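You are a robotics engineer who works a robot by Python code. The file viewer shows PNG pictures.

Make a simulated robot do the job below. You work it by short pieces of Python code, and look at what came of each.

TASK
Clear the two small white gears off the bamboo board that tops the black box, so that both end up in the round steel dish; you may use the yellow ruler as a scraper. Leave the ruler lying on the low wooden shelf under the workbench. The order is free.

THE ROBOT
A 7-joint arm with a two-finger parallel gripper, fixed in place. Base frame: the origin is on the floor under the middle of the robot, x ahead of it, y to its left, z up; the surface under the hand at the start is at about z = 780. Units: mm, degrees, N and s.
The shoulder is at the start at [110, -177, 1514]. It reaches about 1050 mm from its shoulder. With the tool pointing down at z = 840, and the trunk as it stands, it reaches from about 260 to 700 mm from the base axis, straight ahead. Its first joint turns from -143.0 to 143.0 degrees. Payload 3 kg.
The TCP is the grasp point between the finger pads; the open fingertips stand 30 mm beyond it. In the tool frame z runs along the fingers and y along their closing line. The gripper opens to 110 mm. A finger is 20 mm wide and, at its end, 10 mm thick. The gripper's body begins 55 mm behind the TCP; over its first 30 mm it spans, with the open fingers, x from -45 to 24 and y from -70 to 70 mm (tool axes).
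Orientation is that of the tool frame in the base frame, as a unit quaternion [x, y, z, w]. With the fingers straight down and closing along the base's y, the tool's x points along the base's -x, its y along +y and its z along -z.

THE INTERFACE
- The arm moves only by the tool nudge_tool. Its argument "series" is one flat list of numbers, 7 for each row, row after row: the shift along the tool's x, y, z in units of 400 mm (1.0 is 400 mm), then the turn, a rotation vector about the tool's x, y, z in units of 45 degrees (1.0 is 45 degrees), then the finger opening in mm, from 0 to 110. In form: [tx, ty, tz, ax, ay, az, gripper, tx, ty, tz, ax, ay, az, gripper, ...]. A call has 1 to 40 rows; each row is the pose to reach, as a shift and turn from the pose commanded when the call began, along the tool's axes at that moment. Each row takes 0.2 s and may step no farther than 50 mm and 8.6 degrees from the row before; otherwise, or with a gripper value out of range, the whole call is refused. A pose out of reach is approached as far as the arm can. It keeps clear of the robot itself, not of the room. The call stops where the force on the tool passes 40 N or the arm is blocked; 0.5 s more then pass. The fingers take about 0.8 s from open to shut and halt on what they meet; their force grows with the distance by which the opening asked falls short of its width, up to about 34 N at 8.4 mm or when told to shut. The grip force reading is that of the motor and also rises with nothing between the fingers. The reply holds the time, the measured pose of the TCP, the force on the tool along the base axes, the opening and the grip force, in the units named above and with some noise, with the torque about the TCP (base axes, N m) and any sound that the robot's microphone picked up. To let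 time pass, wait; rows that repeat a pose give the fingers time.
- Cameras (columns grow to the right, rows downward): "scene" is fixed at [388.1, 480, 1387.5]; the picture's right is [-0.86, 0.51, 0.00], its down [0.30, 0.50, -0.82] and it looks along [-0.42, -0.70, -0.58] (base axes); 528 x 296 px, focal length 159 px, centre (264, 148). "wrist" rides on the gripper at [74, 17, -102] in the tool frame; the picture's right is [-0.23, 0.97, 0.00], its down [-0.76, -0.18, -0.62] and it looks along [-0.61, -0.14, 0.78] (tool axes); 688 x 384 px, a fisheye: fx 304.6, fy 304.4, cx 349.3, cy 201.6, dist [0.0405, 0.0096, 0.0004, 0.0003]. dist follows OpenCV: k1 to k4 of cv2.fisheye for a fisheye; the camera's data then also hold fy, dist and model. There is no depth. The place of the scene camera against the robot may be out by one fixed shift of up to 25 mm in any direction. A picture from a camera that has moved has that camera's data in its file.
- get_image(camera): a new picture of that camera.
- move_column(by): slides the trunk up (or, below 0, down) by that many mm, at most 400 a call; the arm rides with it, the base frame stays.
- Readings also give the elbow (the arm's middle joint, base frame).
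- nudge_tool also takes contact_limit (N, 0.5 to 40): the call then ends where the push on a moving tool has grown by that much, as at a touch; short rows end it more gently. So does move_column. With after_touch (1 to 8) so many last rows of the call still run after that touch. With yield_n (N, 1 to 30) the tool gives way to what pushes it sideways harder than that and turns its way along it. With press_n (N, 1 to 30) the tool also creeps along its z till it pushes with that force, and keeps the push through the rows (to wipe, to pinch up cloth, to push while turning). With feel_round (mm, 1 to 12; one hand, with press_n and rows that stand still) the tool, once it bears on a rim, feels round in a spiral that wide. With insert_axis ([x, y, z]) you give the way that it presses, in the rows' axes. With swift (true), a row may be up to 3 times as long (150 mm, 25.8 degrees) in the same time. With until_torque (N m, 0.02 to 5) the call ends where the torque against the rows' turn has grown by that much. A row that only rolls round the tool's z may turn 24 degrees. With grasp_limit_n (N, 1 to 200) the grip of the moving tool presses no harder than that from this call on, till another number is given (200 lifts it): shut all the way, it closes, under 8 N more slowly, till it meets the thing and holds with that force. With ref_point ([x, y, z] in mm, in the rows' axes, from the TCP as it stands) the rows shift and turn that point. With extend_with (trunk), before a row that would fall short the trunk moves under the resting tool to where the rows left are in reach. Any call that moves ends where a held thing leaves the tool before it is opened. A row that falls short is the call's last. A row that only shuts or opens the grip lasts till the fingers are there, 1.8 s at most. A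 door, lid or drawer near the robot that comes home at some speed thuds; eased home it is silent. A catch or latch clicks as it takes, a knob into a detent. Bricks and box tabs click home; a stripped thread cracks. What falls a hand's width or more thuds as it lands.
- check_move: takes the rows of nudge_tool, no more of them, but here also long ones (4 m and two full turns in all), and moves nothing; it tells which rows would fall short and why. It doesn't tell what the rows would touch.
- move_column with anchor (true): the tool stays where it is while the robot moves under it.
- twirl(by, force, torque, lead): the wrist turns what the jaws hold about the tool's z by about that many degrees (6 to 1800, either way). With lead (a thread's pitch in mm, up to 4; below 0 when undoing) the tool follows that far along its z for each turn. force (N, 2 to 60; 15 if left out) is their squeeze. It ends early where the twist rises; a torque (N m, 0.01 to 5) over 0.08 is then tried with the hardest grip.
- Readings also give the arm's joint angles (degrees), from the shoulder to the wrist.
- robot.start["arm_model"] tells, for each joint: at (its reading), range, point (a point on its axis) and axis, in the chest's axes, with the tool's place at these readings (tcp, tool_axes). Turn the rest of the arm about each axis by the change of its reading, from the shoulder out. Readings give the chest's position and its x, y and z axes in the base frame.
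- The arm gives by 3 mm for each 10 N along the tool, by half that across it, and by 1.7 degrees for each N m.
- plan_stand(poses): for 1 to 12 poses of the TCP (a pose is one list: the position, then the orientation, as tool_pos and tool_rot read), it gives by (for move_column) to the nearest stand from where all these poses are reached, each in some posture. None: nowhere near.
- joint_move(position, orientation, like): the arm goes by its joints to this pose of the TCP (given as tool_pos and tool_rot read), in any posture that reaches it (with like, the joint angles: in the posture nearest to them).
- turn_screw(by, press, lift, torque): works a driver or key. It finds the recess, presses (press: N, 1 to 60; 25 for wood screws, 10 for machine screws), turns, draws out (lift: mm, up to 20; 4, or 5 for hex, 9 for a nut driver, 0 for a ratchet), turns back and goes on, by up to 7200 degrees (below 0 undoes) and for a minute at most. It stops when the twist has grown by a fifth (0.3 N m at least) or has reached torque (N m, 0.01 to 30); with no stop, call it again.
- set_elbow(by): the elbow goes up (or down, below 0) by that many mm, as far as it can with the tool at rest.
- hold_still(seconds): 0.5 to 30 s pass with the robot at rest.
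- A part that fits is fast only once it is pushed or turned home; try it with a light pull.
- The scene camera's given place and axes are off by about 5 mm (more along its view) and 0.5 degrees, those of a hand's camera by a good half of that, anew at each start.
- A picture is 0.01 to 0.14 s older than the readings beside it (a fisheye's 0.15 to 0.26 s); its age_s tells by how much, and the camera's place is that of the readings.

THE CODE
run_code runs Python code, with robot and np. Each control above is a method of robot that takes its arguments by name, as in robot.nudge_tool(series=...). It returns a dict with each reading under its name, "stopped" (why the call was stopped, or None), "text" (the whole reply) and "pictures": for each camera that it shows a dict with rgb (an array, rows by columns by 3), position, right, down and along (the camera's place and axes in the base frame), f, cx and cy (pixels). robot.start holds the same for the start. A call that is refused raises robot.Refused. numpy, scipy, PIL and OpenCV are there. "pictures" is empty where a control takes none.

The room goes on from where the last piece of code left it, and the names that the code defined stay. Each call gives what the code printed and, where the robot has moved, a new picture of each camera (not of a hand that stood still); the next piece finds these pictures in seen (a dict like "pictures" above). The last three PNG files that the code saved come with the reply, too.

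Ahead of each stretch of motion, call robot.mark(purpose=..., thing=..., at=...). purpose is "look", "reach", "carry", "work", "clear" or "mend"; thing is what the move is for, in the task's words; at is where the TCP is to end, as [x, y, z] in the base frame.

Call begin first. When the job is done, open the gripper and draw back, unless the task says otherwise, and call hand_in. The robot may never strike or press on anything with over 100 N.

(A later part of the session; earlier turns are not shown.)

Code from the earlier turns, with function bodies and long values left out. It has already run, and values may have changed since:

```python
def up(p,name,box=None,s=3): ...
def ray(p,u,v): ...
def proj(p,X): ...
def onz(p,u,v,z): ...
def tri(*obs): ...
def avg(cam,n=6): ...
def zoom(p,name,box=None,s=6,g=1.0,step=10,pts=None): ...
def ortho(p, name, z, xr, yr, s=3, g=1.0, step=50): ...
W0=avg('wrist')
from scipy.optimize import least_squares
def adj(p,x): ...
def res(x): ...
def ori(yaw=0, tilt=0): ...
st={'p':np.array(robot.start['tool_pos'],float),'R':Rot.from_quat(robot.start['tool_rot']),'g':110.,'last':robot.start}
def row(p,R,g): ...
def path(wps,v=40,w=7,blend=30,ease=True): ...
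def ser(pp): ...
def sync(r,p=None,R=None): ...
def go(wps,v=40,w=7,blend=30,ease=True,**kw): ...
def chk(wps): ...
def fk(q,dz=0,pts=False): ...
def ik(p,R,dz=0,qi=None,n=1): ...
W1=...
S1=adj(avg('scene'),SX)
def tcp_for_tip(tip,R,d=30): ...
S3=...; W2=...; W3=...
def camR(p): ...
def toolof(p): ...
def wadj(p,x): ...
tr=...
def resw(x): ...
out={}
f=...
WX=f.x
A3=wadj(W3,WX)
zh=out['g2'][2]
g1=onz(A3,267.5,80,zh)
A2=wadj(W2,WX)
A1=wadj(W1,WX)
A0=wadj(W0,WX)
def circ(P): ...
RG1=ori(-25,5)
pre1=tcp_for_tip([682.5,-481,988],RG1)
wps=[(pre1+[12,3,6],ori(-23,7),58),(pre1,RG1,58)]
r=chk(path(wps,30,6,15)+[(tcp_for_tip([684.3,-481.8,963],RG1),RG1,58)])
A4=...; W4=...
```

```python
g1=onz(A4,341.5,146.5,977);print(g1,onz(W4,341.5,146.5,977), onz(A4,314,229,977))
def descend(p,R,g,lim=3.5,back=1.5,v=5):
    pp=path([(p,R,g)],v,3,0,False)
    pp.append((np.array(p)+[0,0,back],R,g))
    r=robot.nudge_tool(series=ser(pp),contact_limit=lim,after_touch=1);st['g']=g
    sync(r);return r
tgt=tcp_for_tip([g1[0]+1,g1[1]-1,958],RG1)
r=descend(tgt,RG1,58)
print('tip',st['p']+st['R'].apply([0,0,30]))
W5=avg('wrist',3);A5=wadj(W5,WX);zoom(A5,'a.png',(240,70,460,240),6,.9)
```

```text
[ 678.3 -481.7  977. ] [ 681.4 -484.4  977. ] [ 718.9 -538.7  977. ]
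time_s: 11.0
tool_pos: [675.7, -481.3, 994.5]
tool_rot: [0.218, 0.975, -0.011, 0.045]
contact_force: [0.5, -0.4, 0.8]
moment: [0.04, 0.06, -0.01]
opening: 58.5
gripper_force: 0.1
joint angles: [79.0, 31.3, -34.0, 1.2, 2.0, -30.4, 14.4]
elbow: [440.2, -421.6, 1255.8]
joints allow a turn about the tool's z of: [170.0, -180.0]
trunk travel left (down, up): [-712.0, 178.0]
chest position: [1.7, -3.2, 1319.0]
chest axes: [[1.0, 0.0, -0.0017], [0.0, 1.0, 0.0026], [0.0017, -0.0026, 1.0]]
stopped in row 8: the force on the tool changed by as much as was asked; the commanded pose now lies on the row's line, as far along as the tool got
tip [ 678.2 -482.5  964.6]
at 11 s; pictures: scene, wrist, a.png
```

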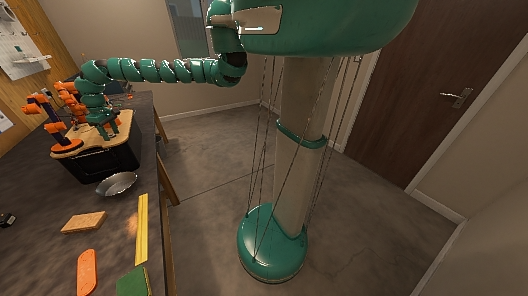

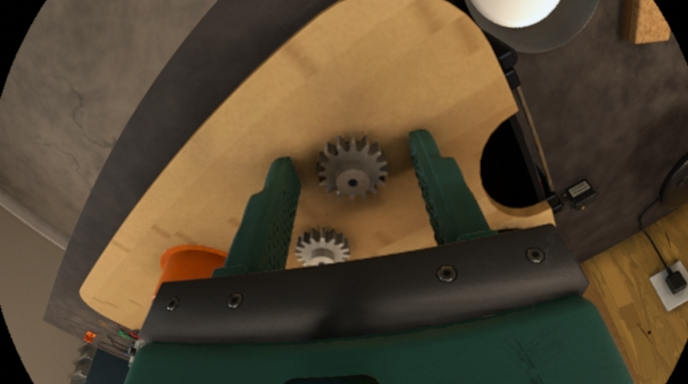

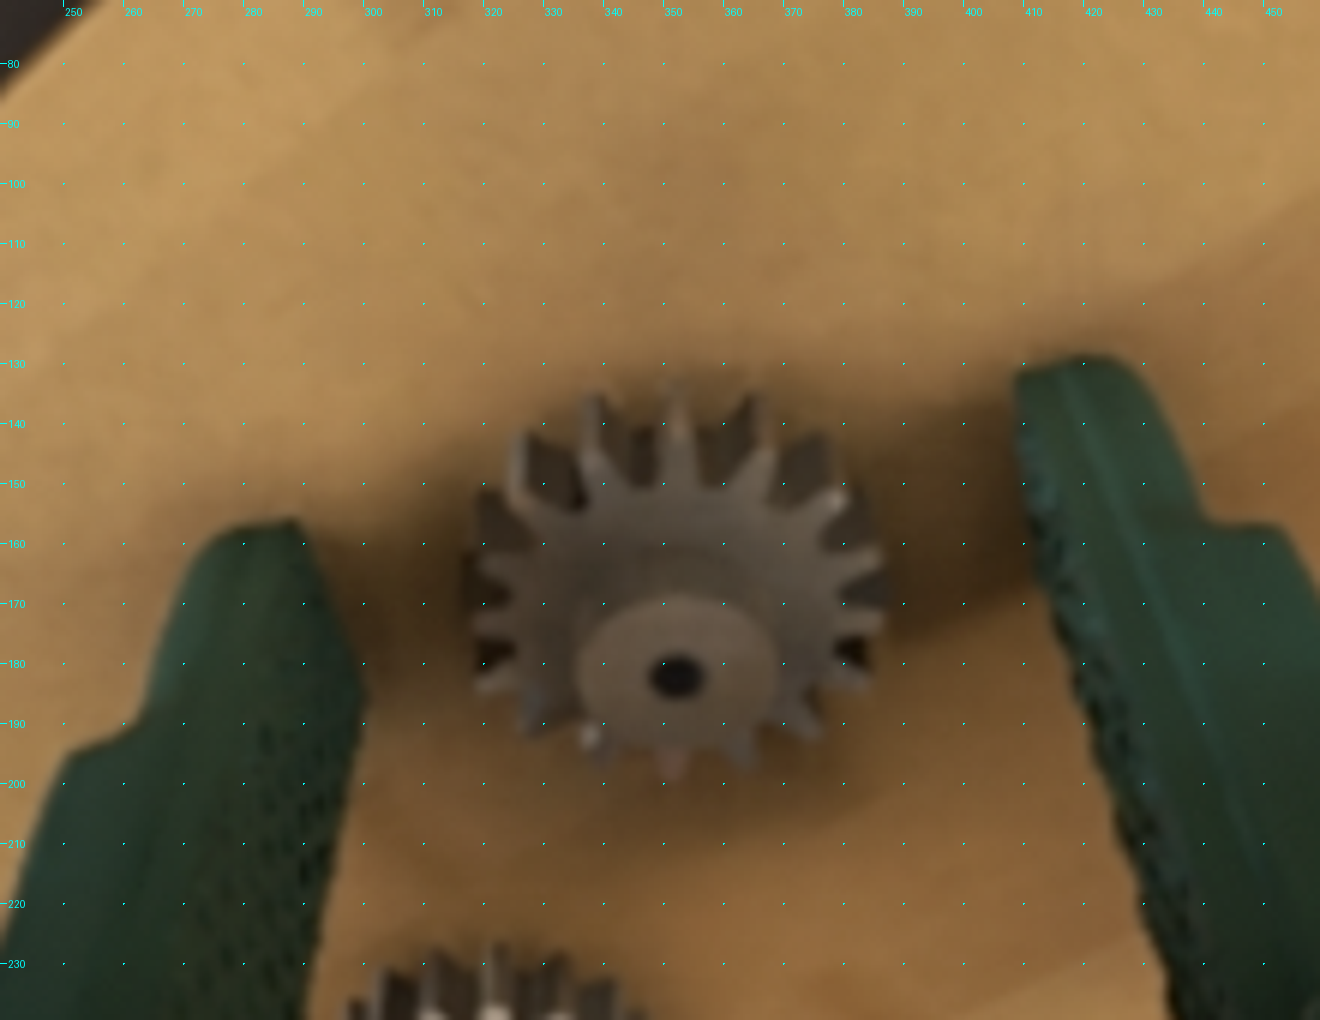

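```python
def grip(g,**kw):
    r=robot.nudge_tool(series=[0,0,0,0,0,0,g],**kw);st['g']=g;sync(r,st['p'],st['R']);return r
st['R']=RG1
r=grip(0,grasp_limit_n=15)
RD=ori(-45,5)
cw=[(st['p']+[0,2,38],RG1,0),([705,-390,1028],ori(-35,3),0),([712,-285,1005],ori(-43,3),0),([705,-275,900],RD,0),(tcp_for_tip([718,-275,800],RD),RD,0)]
chk(path(cw,40,7,25));
```

```text
time_s: 13.2
tool_pos: [674.8, -482.9, 993.4]
tool_rot: [0.218, 0.975, -0.011, 0.045]
contact_force: [-0.2, -0.5, 1.7]
mean force: [-0.05, 0.03, 0.98]
moment: [-0.04, -0.02, 0.01]
opening: 32.6
gripper_force: 12.8
joint angles: [79.3, 31.3, -34.1, 1.2, 2.0, -30.4, 14.3]
elbow: [439.3, -425.8, 1258.4]
joints allow a turn about the tool's z of: [170.0, -180.0]
trunk travel left (down, up): [-712.0, 178.0]
chest position: [1.7, -3.2, 1319.0]
chest axes: [[1.0, 0.0, -0.0017], [0.0, 1.0, 0.0027], [0.0017, -0.0027, 1.0]]
every row is in reach
at 13 s; pictures: scene, wrist
```

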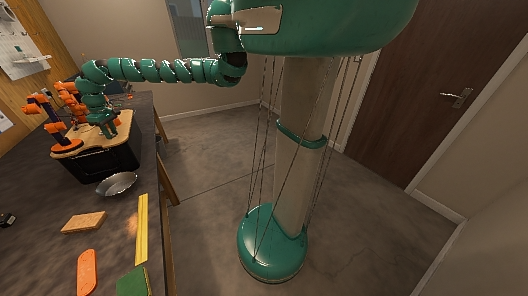

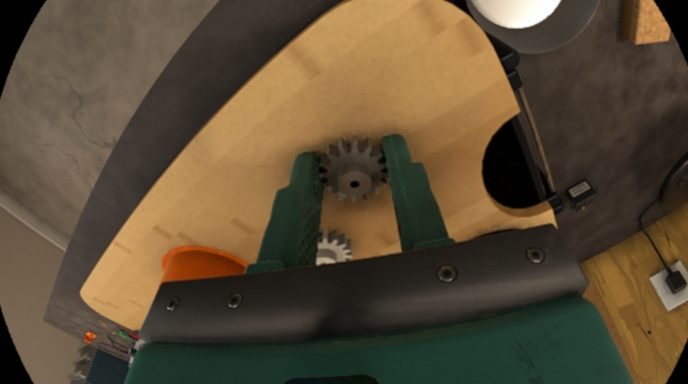

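```python
RD=ori(-82,5)
cw=[(st['p']+[0,2,40],RG1,0),([700,-390,1030],ori(-48,4),0),([708,-290,1000],ori(-76,4),0),([704,-298,900],RD,0),(tcp_for_tip([703,-309,798],RD),RD,0)]
r=chk(path(cw,40,7,25)+[(tcp_for_tip([703,-309,778],RD),RD,0)])
if 'every row' in r['text']:
    robot.mark(purpose='carry',thing='first small white gear',at=list(tcp_for_tip([703,-309,785],RD)))
    r=go(cw,40,7,25)
    W6=avg('wrist',2);A6=wadj(W6,WX);zoom(A6,'a.png',None,2,.8,20)
```

```text
every row is in reach
time_s: 16.7
tool_pos: [701.3, -305.0, 826.1]
tool_rot: [0.656, 0.754, -0.027, 0.031]
contact_force: [0.3, 0.1, -0.9]
moment: [0.01, 0.01, -0.03]
opening: 32.5
gripper_force: 12.6
joint angles: [51.5, 16.9, -28.6, 8.5, -37.1, -32.4, 74.7]
elbow: [482.8, -254.2, 1084.8]
joints allow a turn about the tool's z of: [100.0, -260.0]
trunk travel left (down, up): [-712.0, 178.0]
chest position: [2.8, -2.7, 1318.8]
chest axes: [[1.0, 0.0001, -0.002], [-0.0001, 1.0, 0.0019], [0.002, -0.0019, 1.0]]
at 17 s; pictures: scene, wrist, a.png
```

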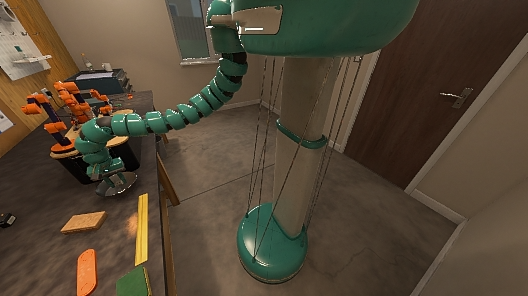

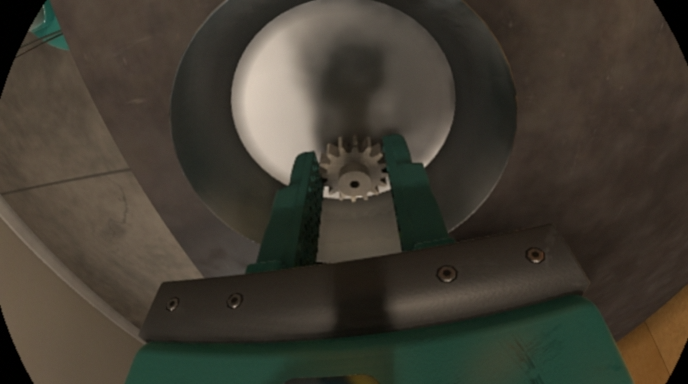

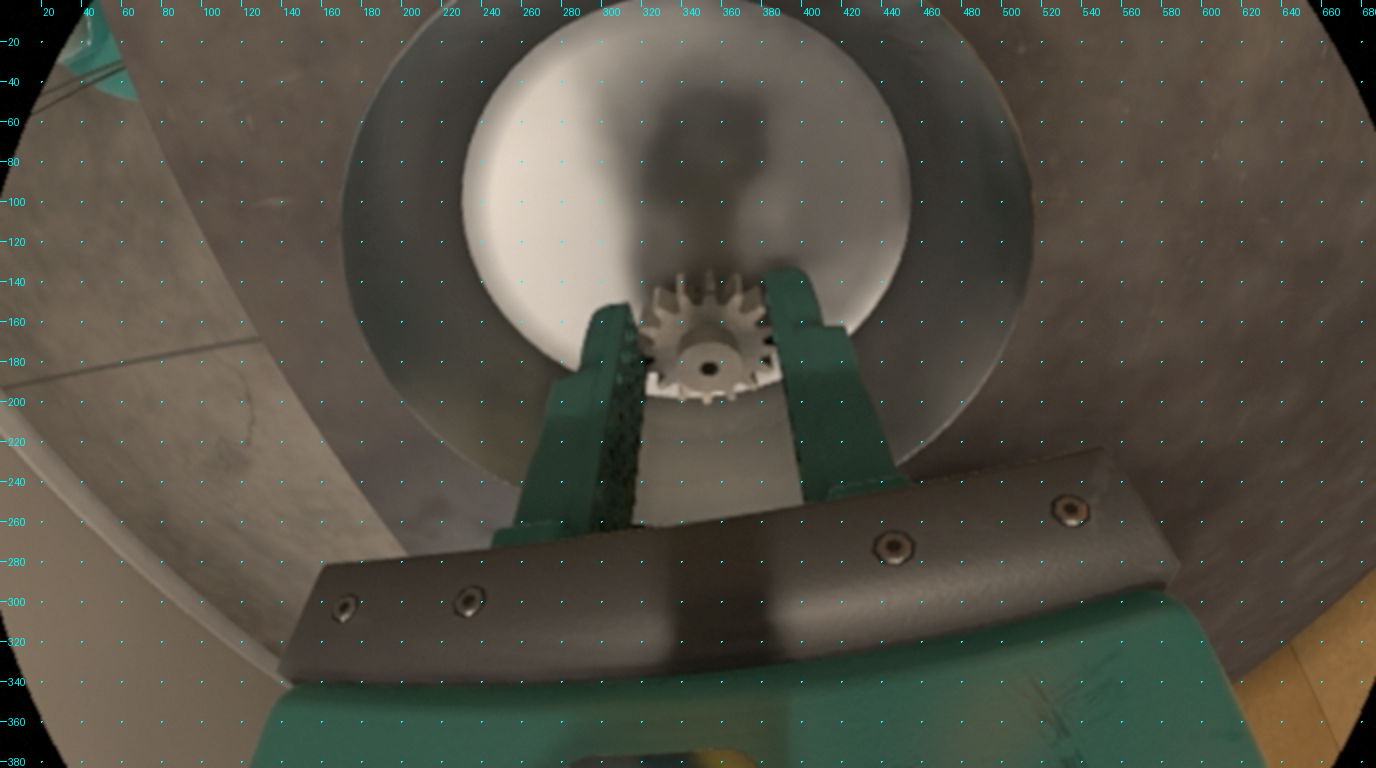

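```python
print(circ([onz(A6,*uv,782) for uv in [(230,97),(455,97),(348,198.5),(265,25),(420,25)]]))
r=descend(tcp_for_tip([703,-309,777],RD),RD,0,lim=3.5,back=0.7)
print('tip',st['p']+st['R'].apply([0,0,30]));st['R']=RD
if r['stopped']:
    robot.mark(purpose='clear',thing='first small white gear',at=list(st['p']))
    grip(52)
    for yaw,tilt in [(-50,12),(-50,15),(-50,18)]:
        RG2=ori(yaw,tilt)
        w2=[(st['p']+[1,6,85],RD,54),([712,-295,1005],ori(-76,4),58),([700,-400,1042],ori(-60,6),58),(tcp_for_tip([716,-533,998],RG2),RG2,58)]
        chk(path(w2,40,7,25)+[(tcp_for_tip([724,-542,962],RG2),RG2,58)])
```

```text
[ 701.1 -290.6   58.2]
time_s: 18.7
tool_pos: [701.8, -305.9, 814.6]
tool_rot: [0.656, 0.754, -0.027, 0.031]
contact_force: [-0.7, 0.5, 0.6]
moment: [0.01, -0.03, -0.04]
opening: 32.5
gripper_force: 13.1
joint angles: [50.5, 17.0, -27.7, 8.3, -36.2, -31.9, 75.0]
elbow: [480.3, -256.2, 1077.8]
joints allow a turn about the tool's z of: [100.0, -260.0]
a touch in row 5; it went on from row 6
trunk travel left (down, up): [-711.0, 179.0]
chest position: [2.8, -2.7, 1318.8]
chest axes: [[1.0, 0.0, -0.002], [0.0, 1.0, 0.0018], [0.002, -0.0018, 1.0]]
tip [ 702.1 -308.3  784.7]
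at 19 s; pictures: scene, wrist
```

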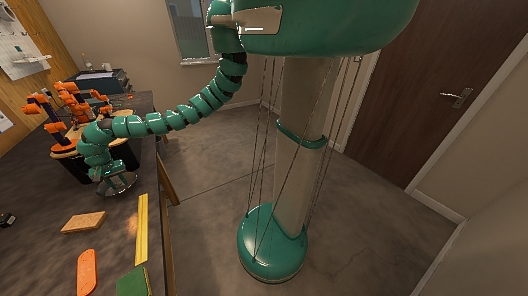

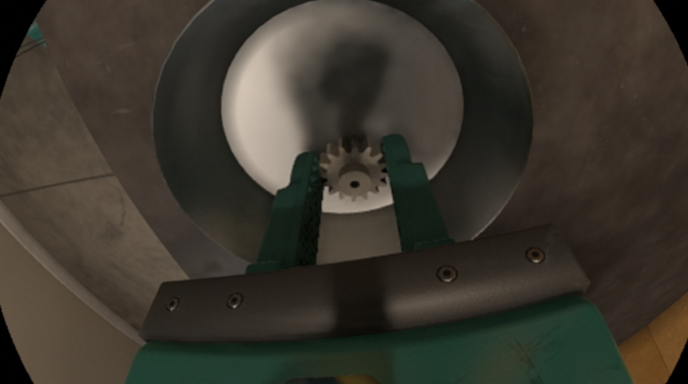

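```python
robot.mark(purpose='clear',thing='first small white gear',at=list(st['p']))
grip(56)
for yaw,tilt in [(-50,11),(-50,14),(-50,17),(-50,20)]:
    RG2=ori(yaw,tilt)
    w2=[(st['p']+[1,6,85],RD,56),([712,-295,1005],ori(-76,4),56),([700,-400,1042],ori(-60,6),56),(tcp_for_tip([716,-533,998],RG2),RG2,56)]
    chk(path(w2,40,7,25)+[(tcp_for_tip([724,-542,962],RG2),RG2,56)])
```

```text
time_s: 19.4
tool_pos: [701.9, -306.4, 814.4]
tool_rot: [0.656, 0.754, -0.027, 0.031]
contact_force: [0.0, -0.3, 1.5]
mean force: [-0.14, 0.28, -0.01]
moment: [0.01, 0.03, -0.01]
opening: 55.6
gripper_force: 0.1
joint angles: [50.5, 17.0, -27.6, 8.2, -35.9, -31.8, 75.1]
elbow: [481.6, -252.3, 1078.7]
joints allow a turn about the tool's z of: [100.0, -260.0]
trunk travel left (down, up): [-711.0, 179.0]
chest position: [2.8, -2.7, 1318.8]
chest axes: [[1.0, 0.0, -0.002], [0.0, 1.0, 0.0019], [0.002, -0.0019, 1.0]]
every row is in reach
every row is in reach
every row is in reach
every row is in reach
at 19 s; pictures: scene, wrist
```

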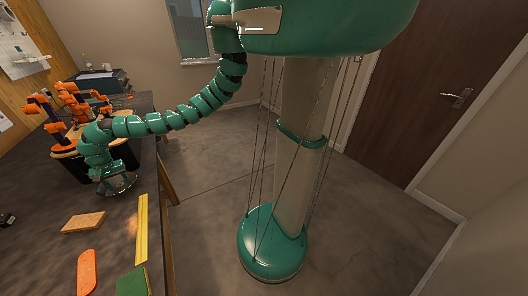

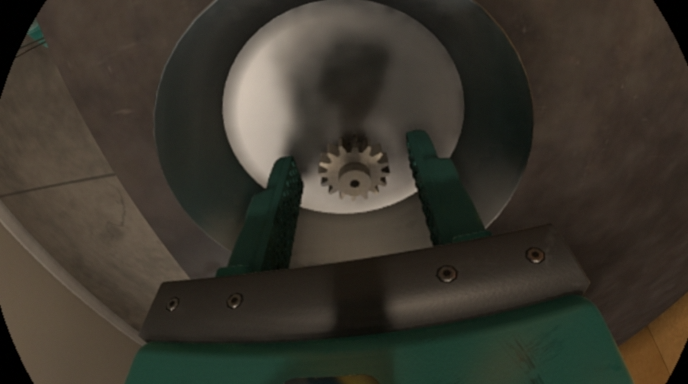

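```python
def ony(p,u,v,y):
    o,d=ray(p,u,v); return o+d*(y-o[1])/d[1]
print([ony(S3,*uv,-457) for uv in [(66,127),(59,121),(48,101),(44,94),(63,142)]])
print([ony(A0,*uv,-457) for uv in [(57,290),(47,305),(27,335),(17,348),(82,277)]])
print(tri((S3,33,107),(A0,50,343)),tri((S3,22,108),(A0,56,354)))
# obstacles as spheres
ob=[([x,-457,z],18) for z in range(1040,1200,10) for x in (808,826)]+[([826,-457,z],15) for z in range(980,1040,10)]
ob+=[([700,-635,z],42) for z in (965,975)]+[([700,-640,z],16) for z in range(1000,1070,10)]+[([677,-648-.3*(z-1058),z],16) for z in range(1050,1120,10)]+[(np.array([675,-660,1110])*(1-t)+t*np.array([692,-607,1159]),16) for t in np.linspace(0,1,8)]
def clear(pp,ob):
    best=[]
    for c,rad in ob:
        m=1e9
        for p,R,g in pp:
            a=R.inv().apply(np.array(c)-p)
            for lo,hi in [((-45,-70,-85),(24,70,-55)),((-48,-80,-130),(30,80,-85)),((-55,-55,-260),(55,55,-130)),((55,-10,-130),(100,45,-85)),((-14,-45,-55),(14,45,30))]:
                m=min(m,np.linalg.norm(a-np.clip(a,lo,hi))-rad)
        best.append(m)
    return best
for yaw in (-20,-30,-40,-50):
    RG2=ori(yaw,14)
    w2=[(st['p']+[1,8,85],RD,56),([708,-285,1005],ori(-62,4),56),([692,-400,1042],ori(yaw-5,6),56),(tcp_for_tip([716,-535,998],RG2),RG2,56)]
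    pp=path(w2,40,7,25)+[(tcp_for_tip([722,-540,963],RG2),RG2,56)]
    c=np.array(clear(pp,ob));print(yaw,c[:38].min(),c[38:].min());chk(pp)
```

```text
[array([ 793.2, -457. , 1052.9]), array([ 798.9, -457. , 1082.1]), array([ 786.2, -457. , 1163.6]), array([ 782.5, -457. , 1189.7]), array([ 834.8, -457. ,  990.4])]
[array([ 794.7, -457. , 1049.5]), array([ 793.5, -457. , 1087.1]), array([ 789.5, -457. , 1157.9]), array([ 785. , -457. , 1188.4]), array([ 826.8, -457. ,  989. ])]
(array([ 880.3, -549.3, 1125.8]), [1.8, 1.8]) (array([ 818.6, -374.2, 1170.1]), [0.1, 0.1])
-20 25.583607032731592 -16.0
every row is in reach
-30 18.29450927248064 -10.28714661784101
every row is in reach
-40 12.787609777547509 2.0164466903516427
every row is in reach
-50 4.305743413946004 9.973170596060452
every row is in reach
at 19 s; pictures: scene, wrist
```

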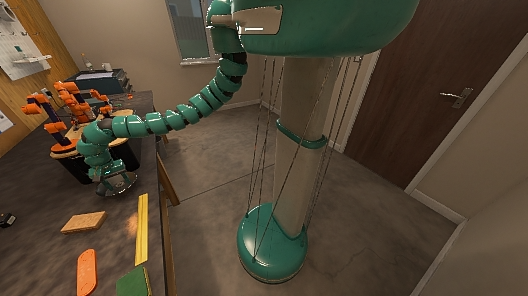

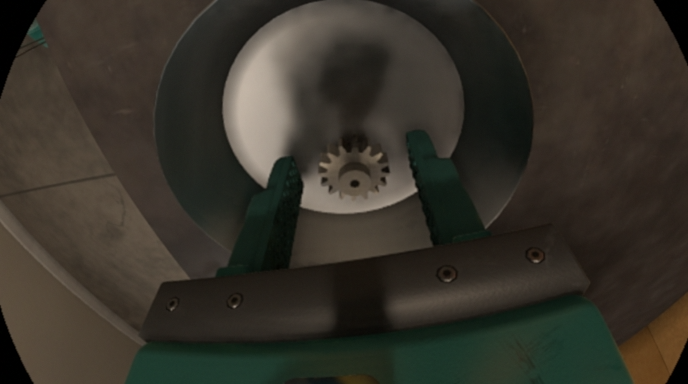

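```python
import itertools
BX=[((-45,-70,-85),(24,70,-55)),((-48,-80,-130),(30,80,-85)),((-55,-55,-260),(55,55,-130))]
def boxpts(pt,Rt): return [pt+Rt.apply(c) for lo,hi in BX for c in itertools.product(*zip(lo,hi))]+[pt+Rt.apply([0,y,30]) for y in(-30,30)]
zoom(S1,'a.png',(0,30,110,150),10,.8,pts=boxpts(*toolof(W1)))
zoom(S3,'b.png',(30,40,140,150),10,.8,pts=boxpts(*toolof(W3)))
zoom(A1,'c.png',(60,200,190,370),7,.8,pts=[o[0] for o in ob[38:]])
obA=[([x,-457,z],18) for z in range(1040,1200,10) for x in (806,826)]+[([818,-374,1170],20),([815,-415,1180],20)]
obB=ob[38:]
for tilt in (14,20,25):
  for yaw in (-30,-40,-50,-60,-70):
    RG2=ori(yaw,tilt)
    pp=[(tcp_for_tip([722,-540,965],RG2,d),RG2,56) for d in (30,45,60)]
    print(tilt,yaw,round(min(clear(pp,obA))),round(min(clear(pp,obB))))
```

```text
14 -30 18 -10
14 -40 20 2
14 -50 20 10
14 -60 16 18
14 -70 9 27
20 -30 24 9
20 -40 20 10
20 -50 20 14
20 -60 16 20
20 -70 9 27
25 -30 32 9
25 -40 23 11
25 -50 20 15
25 -60 16 21
25 -70 9 28
at 19 s; pictures: a.png, b.png, c.png
```

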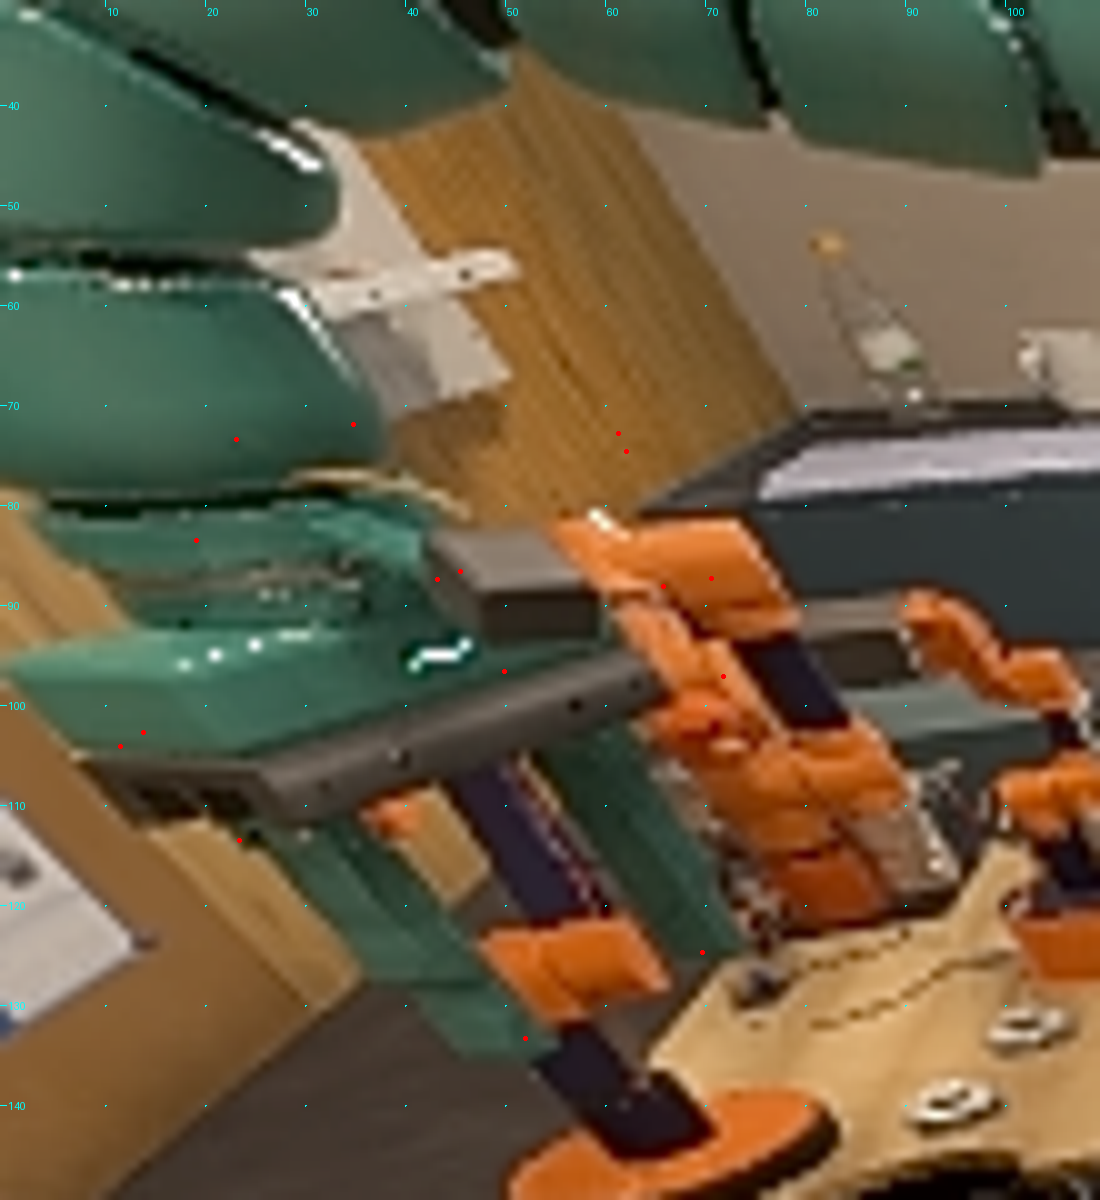

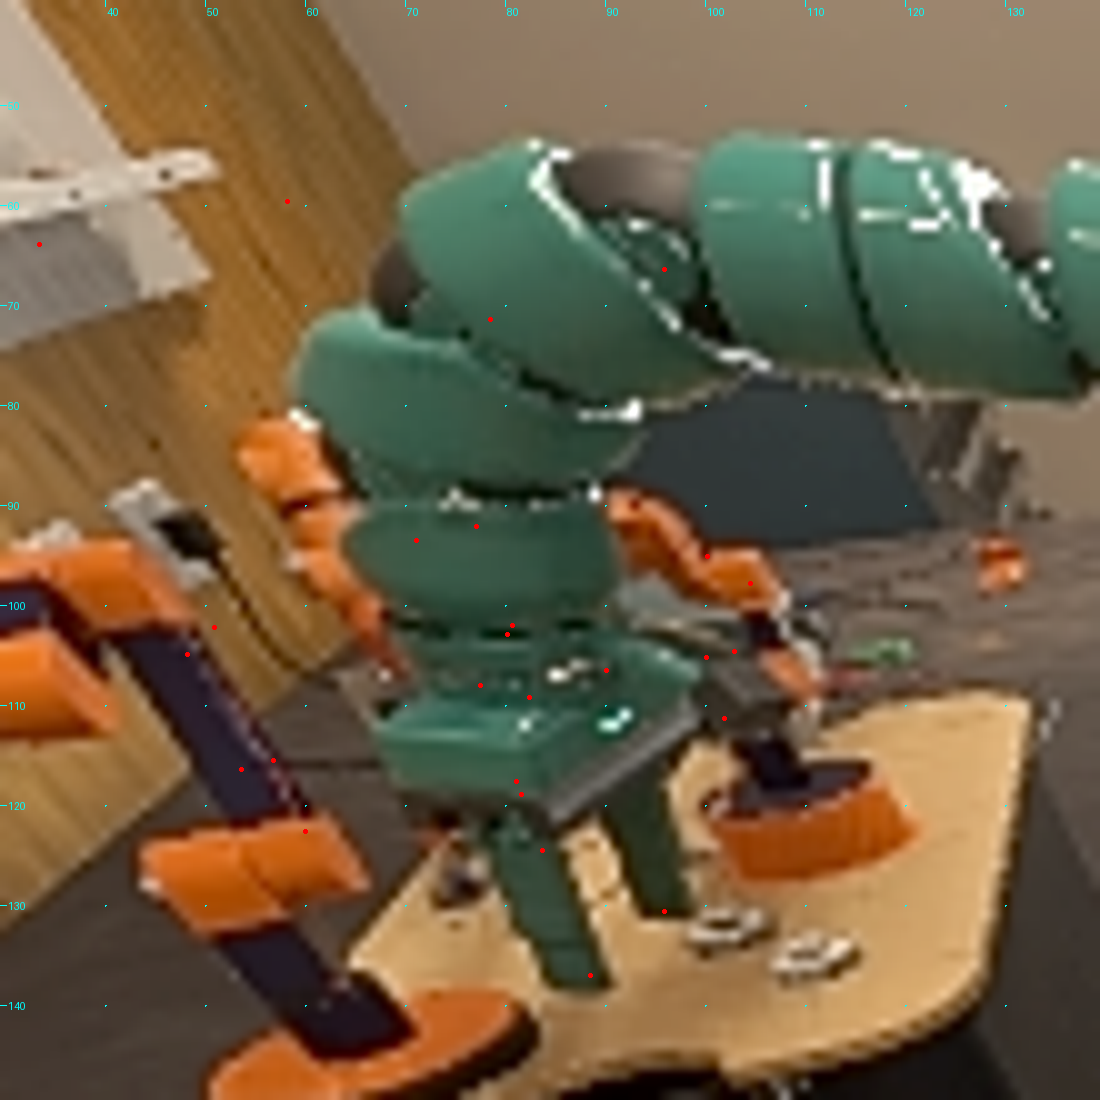

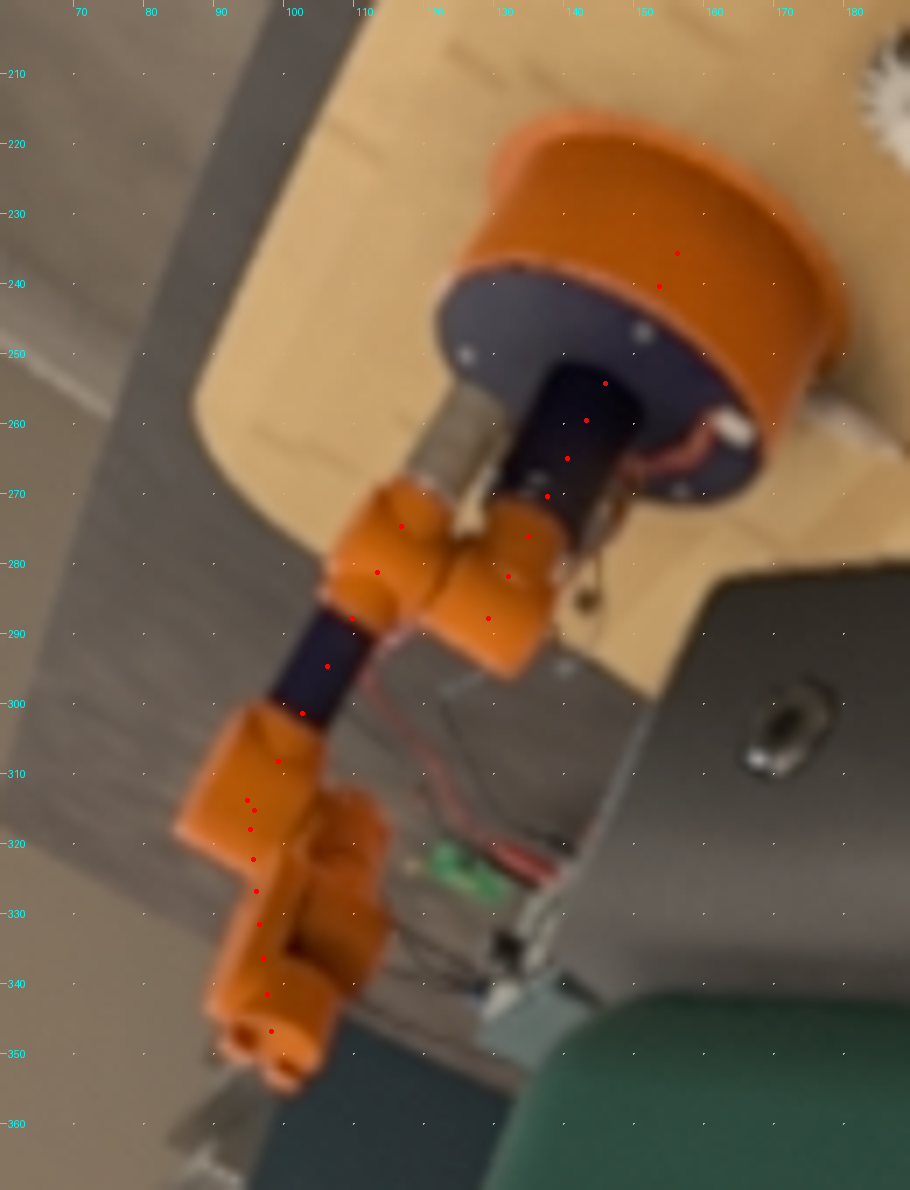

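```python
RG2=ori(-58,16)
w2=[(st['p']+[1,8,85],RD,56),([700,-290,1005],ori(-70,3),56),([676,-400,1036],ori(-60,3),56),([682,-478,1034],ori(-58,10),56),(tcp_for_tip([714,-535,992],RG2),RG2,56)]
pp=path(w2,40,7,25);print(min(clear(path(w2,10,2,25),obA)),min(clear(pp,obB)))
r=chk(pp+[(tcp_for_tip([724,-542,962],RG2),RG2,56)])
if 'every row' in r['text'] and min(clear(pp,obA+obB))>12:
    robot.mark(purpose='reach',thing='second small white gear',at=list(tcp_for_tip([721,-539,966],RG2)))
    go(w2,40,7,25)
    W7=avg('wrist',3);A7=wadj(W7,WX);zoom(A7,'a.png',(240,70,460,240),6,.9,pts=[[721,-539,978]])
    zoom(avg('scene'),'b.png',(30,60,160,210),8,.8)
```

```text
18.546259354133447 24.721460124974335
would fall short: row 6, 7, 8, 9 (row 6: joint 3, 6 at its end (1 is at the shoulder); short by 22.0 mm and 3.0 degrees; another posture of the arm reaches the last pose; with extend_with the robot looks for a place from which the rows are in reach)
at 19 s; pictures: scene, wrist
```

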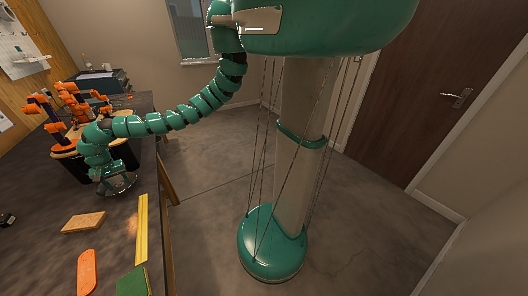

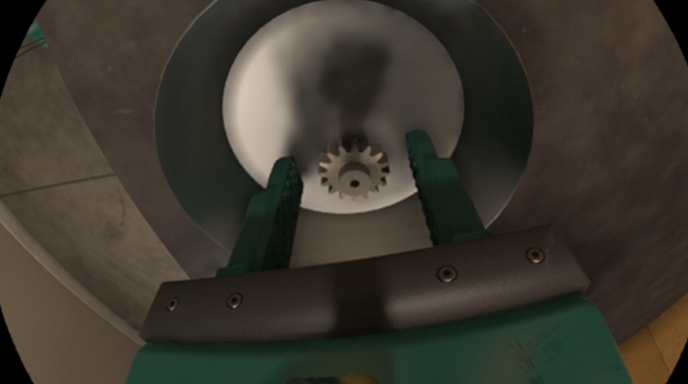

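```python
w2=[(st['p']+[3,6,85],RD,56),([722,-295,1005],ori(-66,3),56),([692,-395,1030],ori(-50,2),56),([680,-478,1032],ori(-54,9),56),(tcp_for_tip([714,-535,992],RG2),RG2,56)]
pp=path(w2,40,7,25);print(min(clear(path(w2,10,2,25),obA)),min(clear(pp,obB)))
r=chk(pp+[(tcp_for_tip([724,-542,962],RG2),RG2,56)])
if 'every row' in r['text'] and min(clear(pp,obA+obB))>12:
    robot.mark(purpose='reach',thing='second small white gear',at=list(tcp_for_tip([721,-539,966],RG2)))
    go(w2,40,7,25)
    W7=avg('wrist',3);A7=wadj(W7,WX);zoom(A7,'a.png',(240,70,460,240),6,.9,pts=[[721,-539,978]])
    zoom(avg('scene'),'b.png',(30,60,160,210),8,.8)
```

```text
15.055093469997182 24.721460124974335
every row is in reach
time_s: 22.5
tool_pos: [708.5, -529.2, 1022.9]
tool_rot: [0.482, 0.865, -0.066, 0.123]
contact_force: [0.8, -0.6, -0.4]
moment: [-0.05, -0.01, -0.01]
opening: 55.6
gripper_force: 0.1
joint angles: [72.3, 30.2, -30.5, 3.0, -11.2, -30.3, 45.6]
elbow: [460.5, -415.8, 1254.8]
joints allow a turn about the tool's z of: [140.0, -220.0]
trunk travel left (down, up): [-711.0, 179.0]
chest position: [3.8, -4.1, 1319.4]
chest axes: [[1.0, -0.0002, -0.0019], [0.0003, 1.0, 0.0027], [0.0019, -0.0027, 1.0]]
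at 23 s; pictures: scene, wrist, a.png, b.png
```

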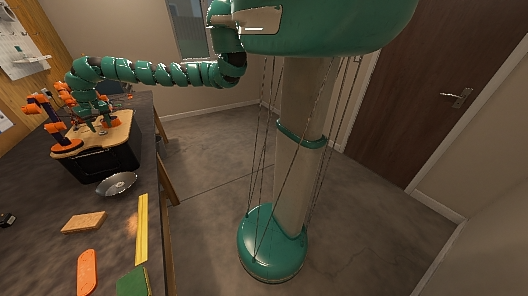

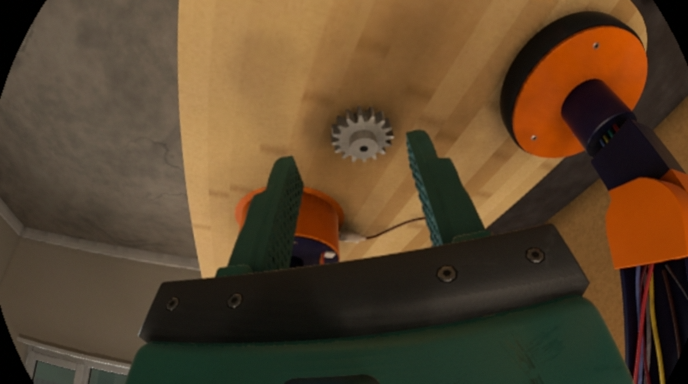

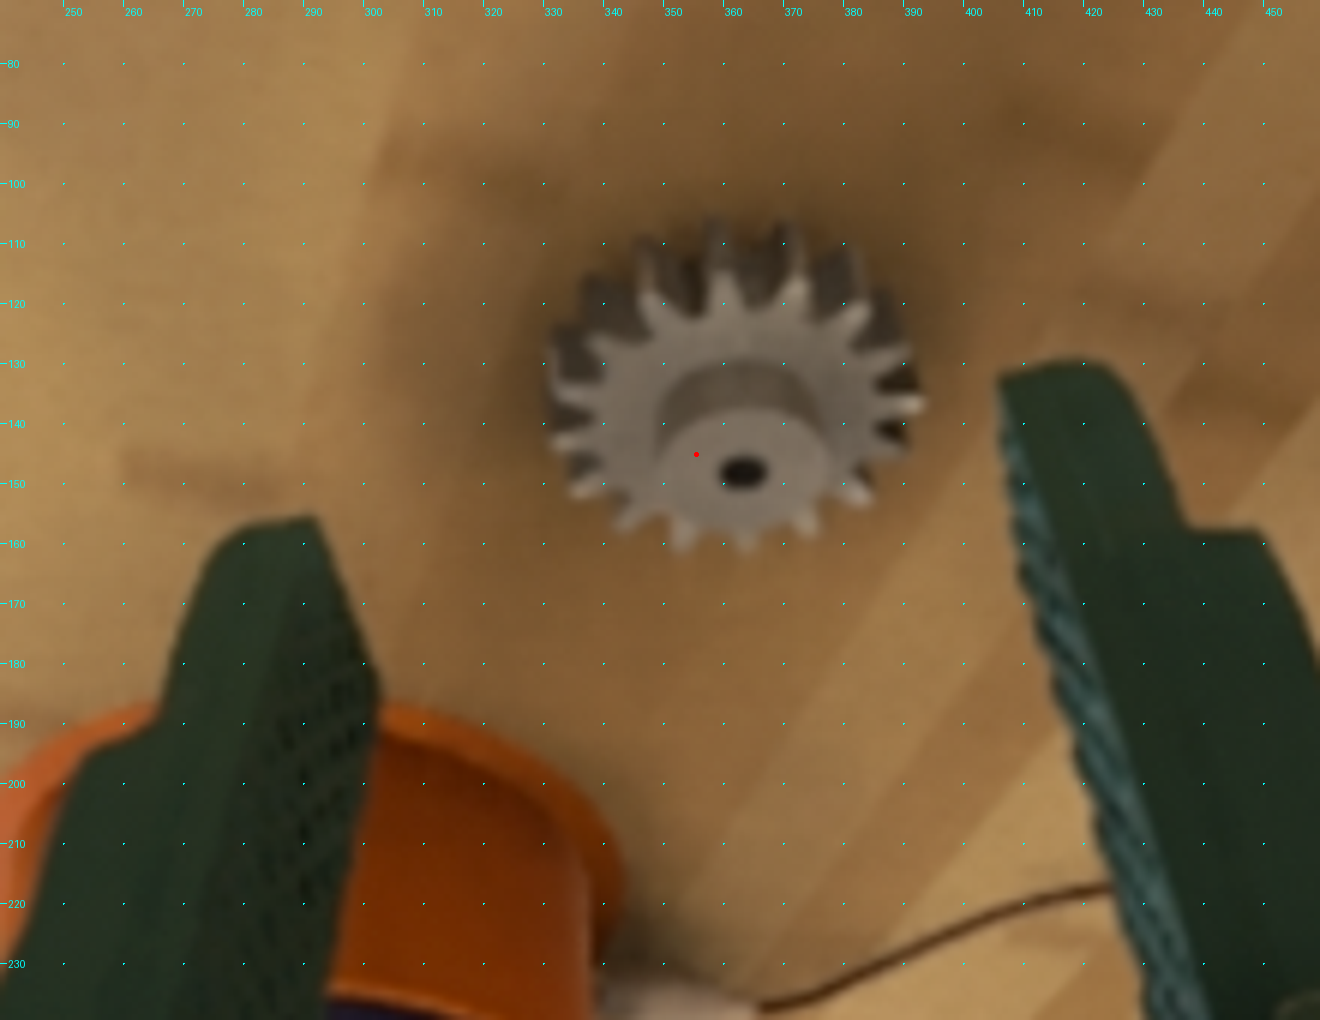

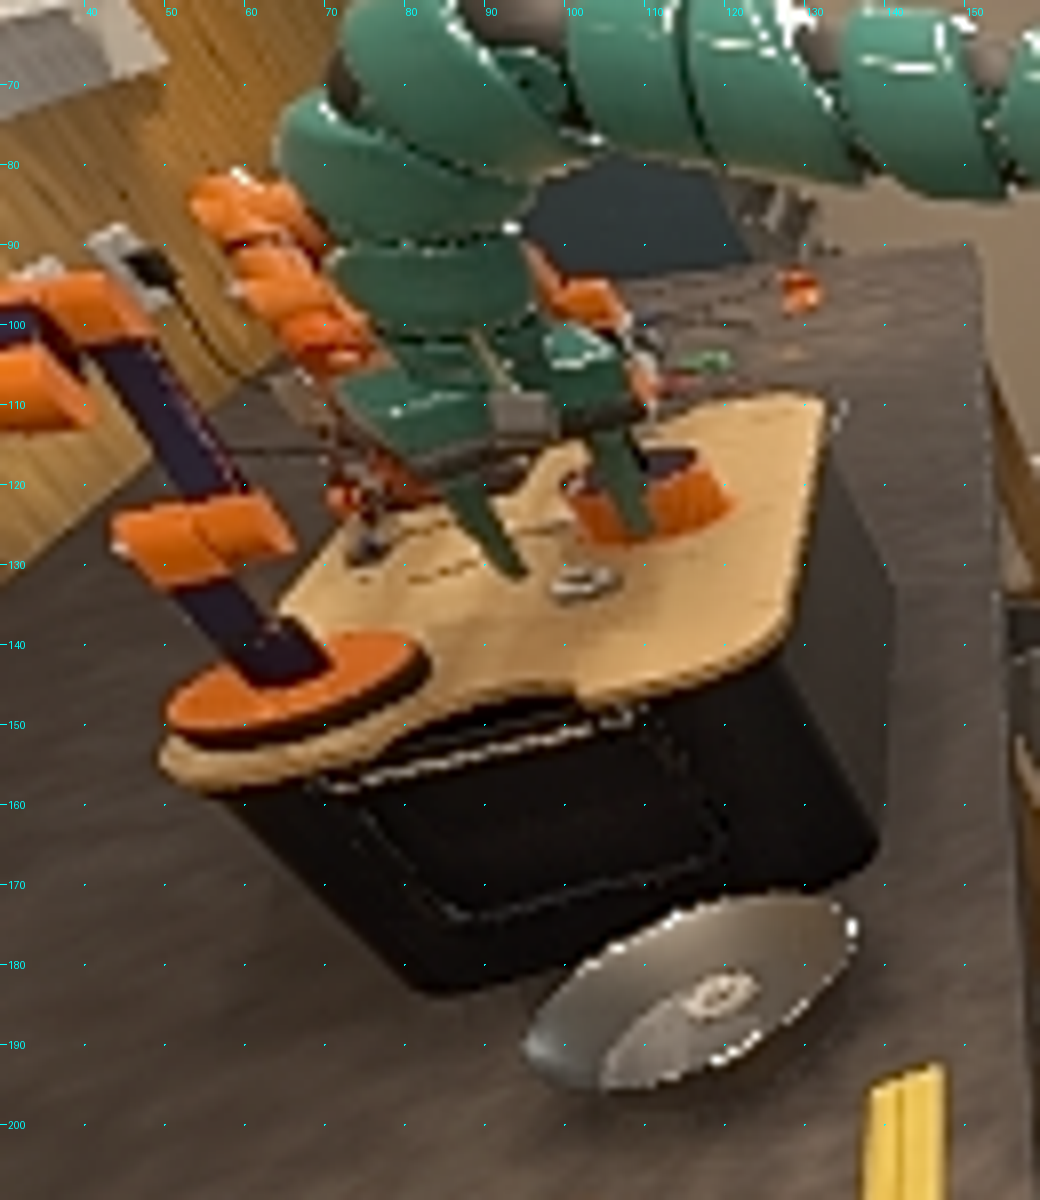

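```python
g2=onz(A7,363.3,148,977.5);print(g2)
h=np.array([np.cos(np.radians(-58)),np.sin(np.radians(-58)),0])
tip=np.array([g2[0],g2[1],961])+3.5*h
r=descend(tcp_for_tip(tip,RG2),RG2,56,lim=3.5,back=1.0)
print('tip',st['p']+st['R'].apply([0,0,30]));st['R']=RG2
W8=avg('wrist',2);zoom(W8,'a.png',(240,70,460,240),6,.9)
```

```text
[ 726.1 -540.2  977.5]
time_s: 24.6
tool_pos: [723.3, -535.1, 995.3]
tool_rot: [0.482, 0.865, -0.068, 0.123]
contact_force: [-0.4, 1.3, 1.8]
moment: [0.02, 0.03, 0.01]
opening: 55.6
gripper_force: 0.0
joint angles: [65.8, 30.1, -26.3, 1.6, -11.2, -28.3, 44.8]
elbow: [478.9, -420.3, 1242.1]
joints allow a turn about the tool's z of: [140.0, -210.0]
trunk travel left (down, up): [-711.0, 179.0]
chest position: [3.9, -4.0, 1319.4]
chest axes: [[1.0, 0.0001, -0.002], [-0.0001, 1.0, 0.0025], [0.002, -0.0025, 1.0]]
stopped in row 8: the force on the tool changed by as much as was asked; the commanded pose now lies on the row's line, as far along as the tool got
tip [ 727.7 -542.2  966.5]
at 25 s; pictures: scene, wrist, a.png
```

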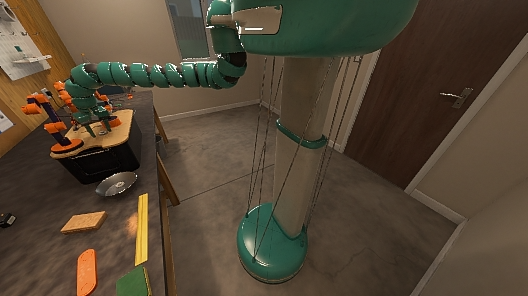

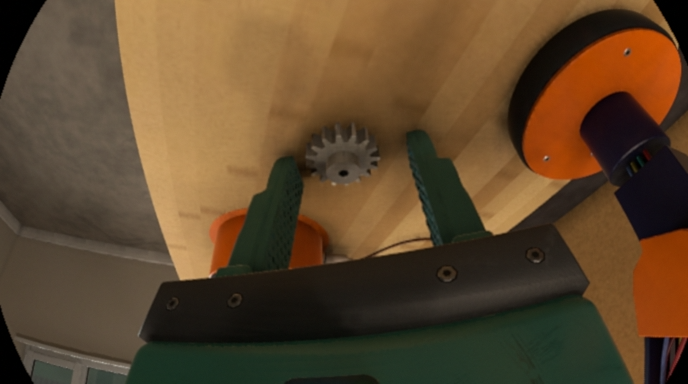

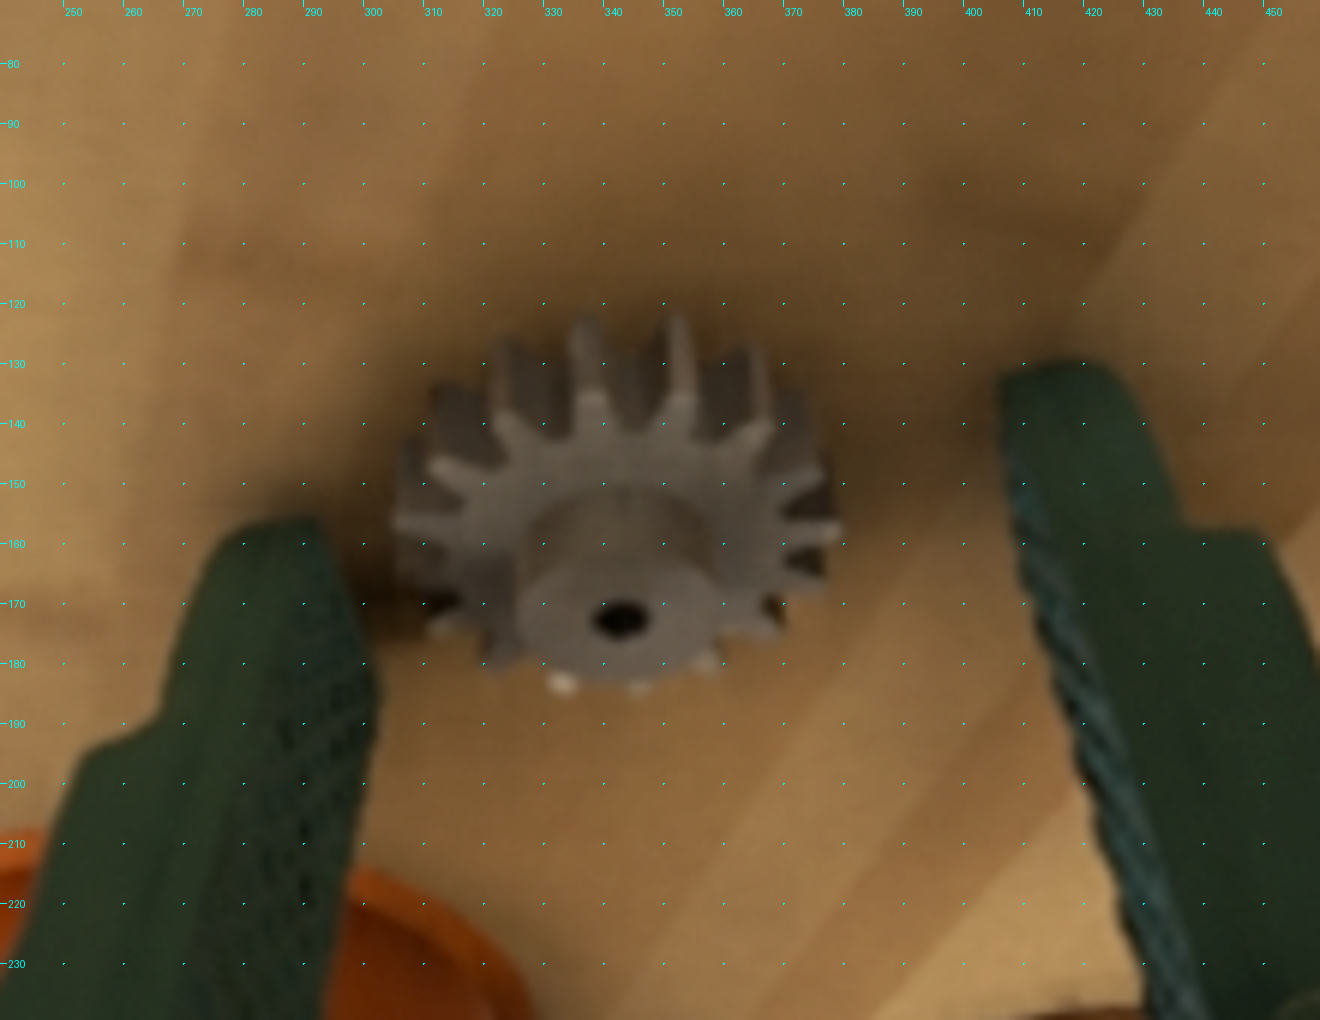

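```python
A8=wadj(W8,WX);pt,Rt=toolof(W8);gg=onz(A8,343,172.5,978)-[0,0,12];print(Rt.inv().apply(gg-pt))
r=grip(0,grasp_limit_n=15)
RD2=ori(-88,16)
c2=[(tcp_for_tip([716,-536,992],RG2),RG2,0),([680,-478,1032],ori(-54,9),0),([692,-395,1032],ori(-50,2),0),([726,-280,1003],ori(-68,5),0),([706,-258,900],ori(-86,14),0),(tcp_for_tip([701,-268,799],RD2),RD2,0)]
pp=path(c2,40,7,25);print(min(clear(path(c2,10,2,25),obA)),min(clear(pp,obB)))
chk(pp+[(tcp_for_tip([701,-268,780],RD2),RD2,0)]);
zoom(avg('wrist',2),'a.png',(240,70,460,240),5,.8)
```

```text
[ 4.6 -3.7 29.3]
time_s: 26.5
tool_pos: [723.2, -536.7, 996.0]
tool_rot: [0.481, 0.866, -0.067, 0.12]
contact_force: [-1.1, 0.2, 1.6]
mean force: [-0.1, -0.11, 0.79]
moment: [0.0, -0.03, -0.01]
opening: 33.1
gripper_force: 13.0
joint angles: [65.3, 30.1, -25.9, 1.6, -11.0, -28.4, 44.5]
elbow: [478.4, -420.8, 1244.0]
joints allow a turn about the tool's z of: [140.0, -210.0]
trunk travel left (down, up): [-711.0, 179.0]
chest position: [3.8, -3.9, 1319.4]
chest axes: [[1.0, 0.0, -0.0019], [0.0, 1.0, 0.0025], [0.0019, -0.0025, 1.0]]
14.434044722787277 19.60218787245237
every row is in reach
at 27 s; pictures: scene, wrist, a.png
```

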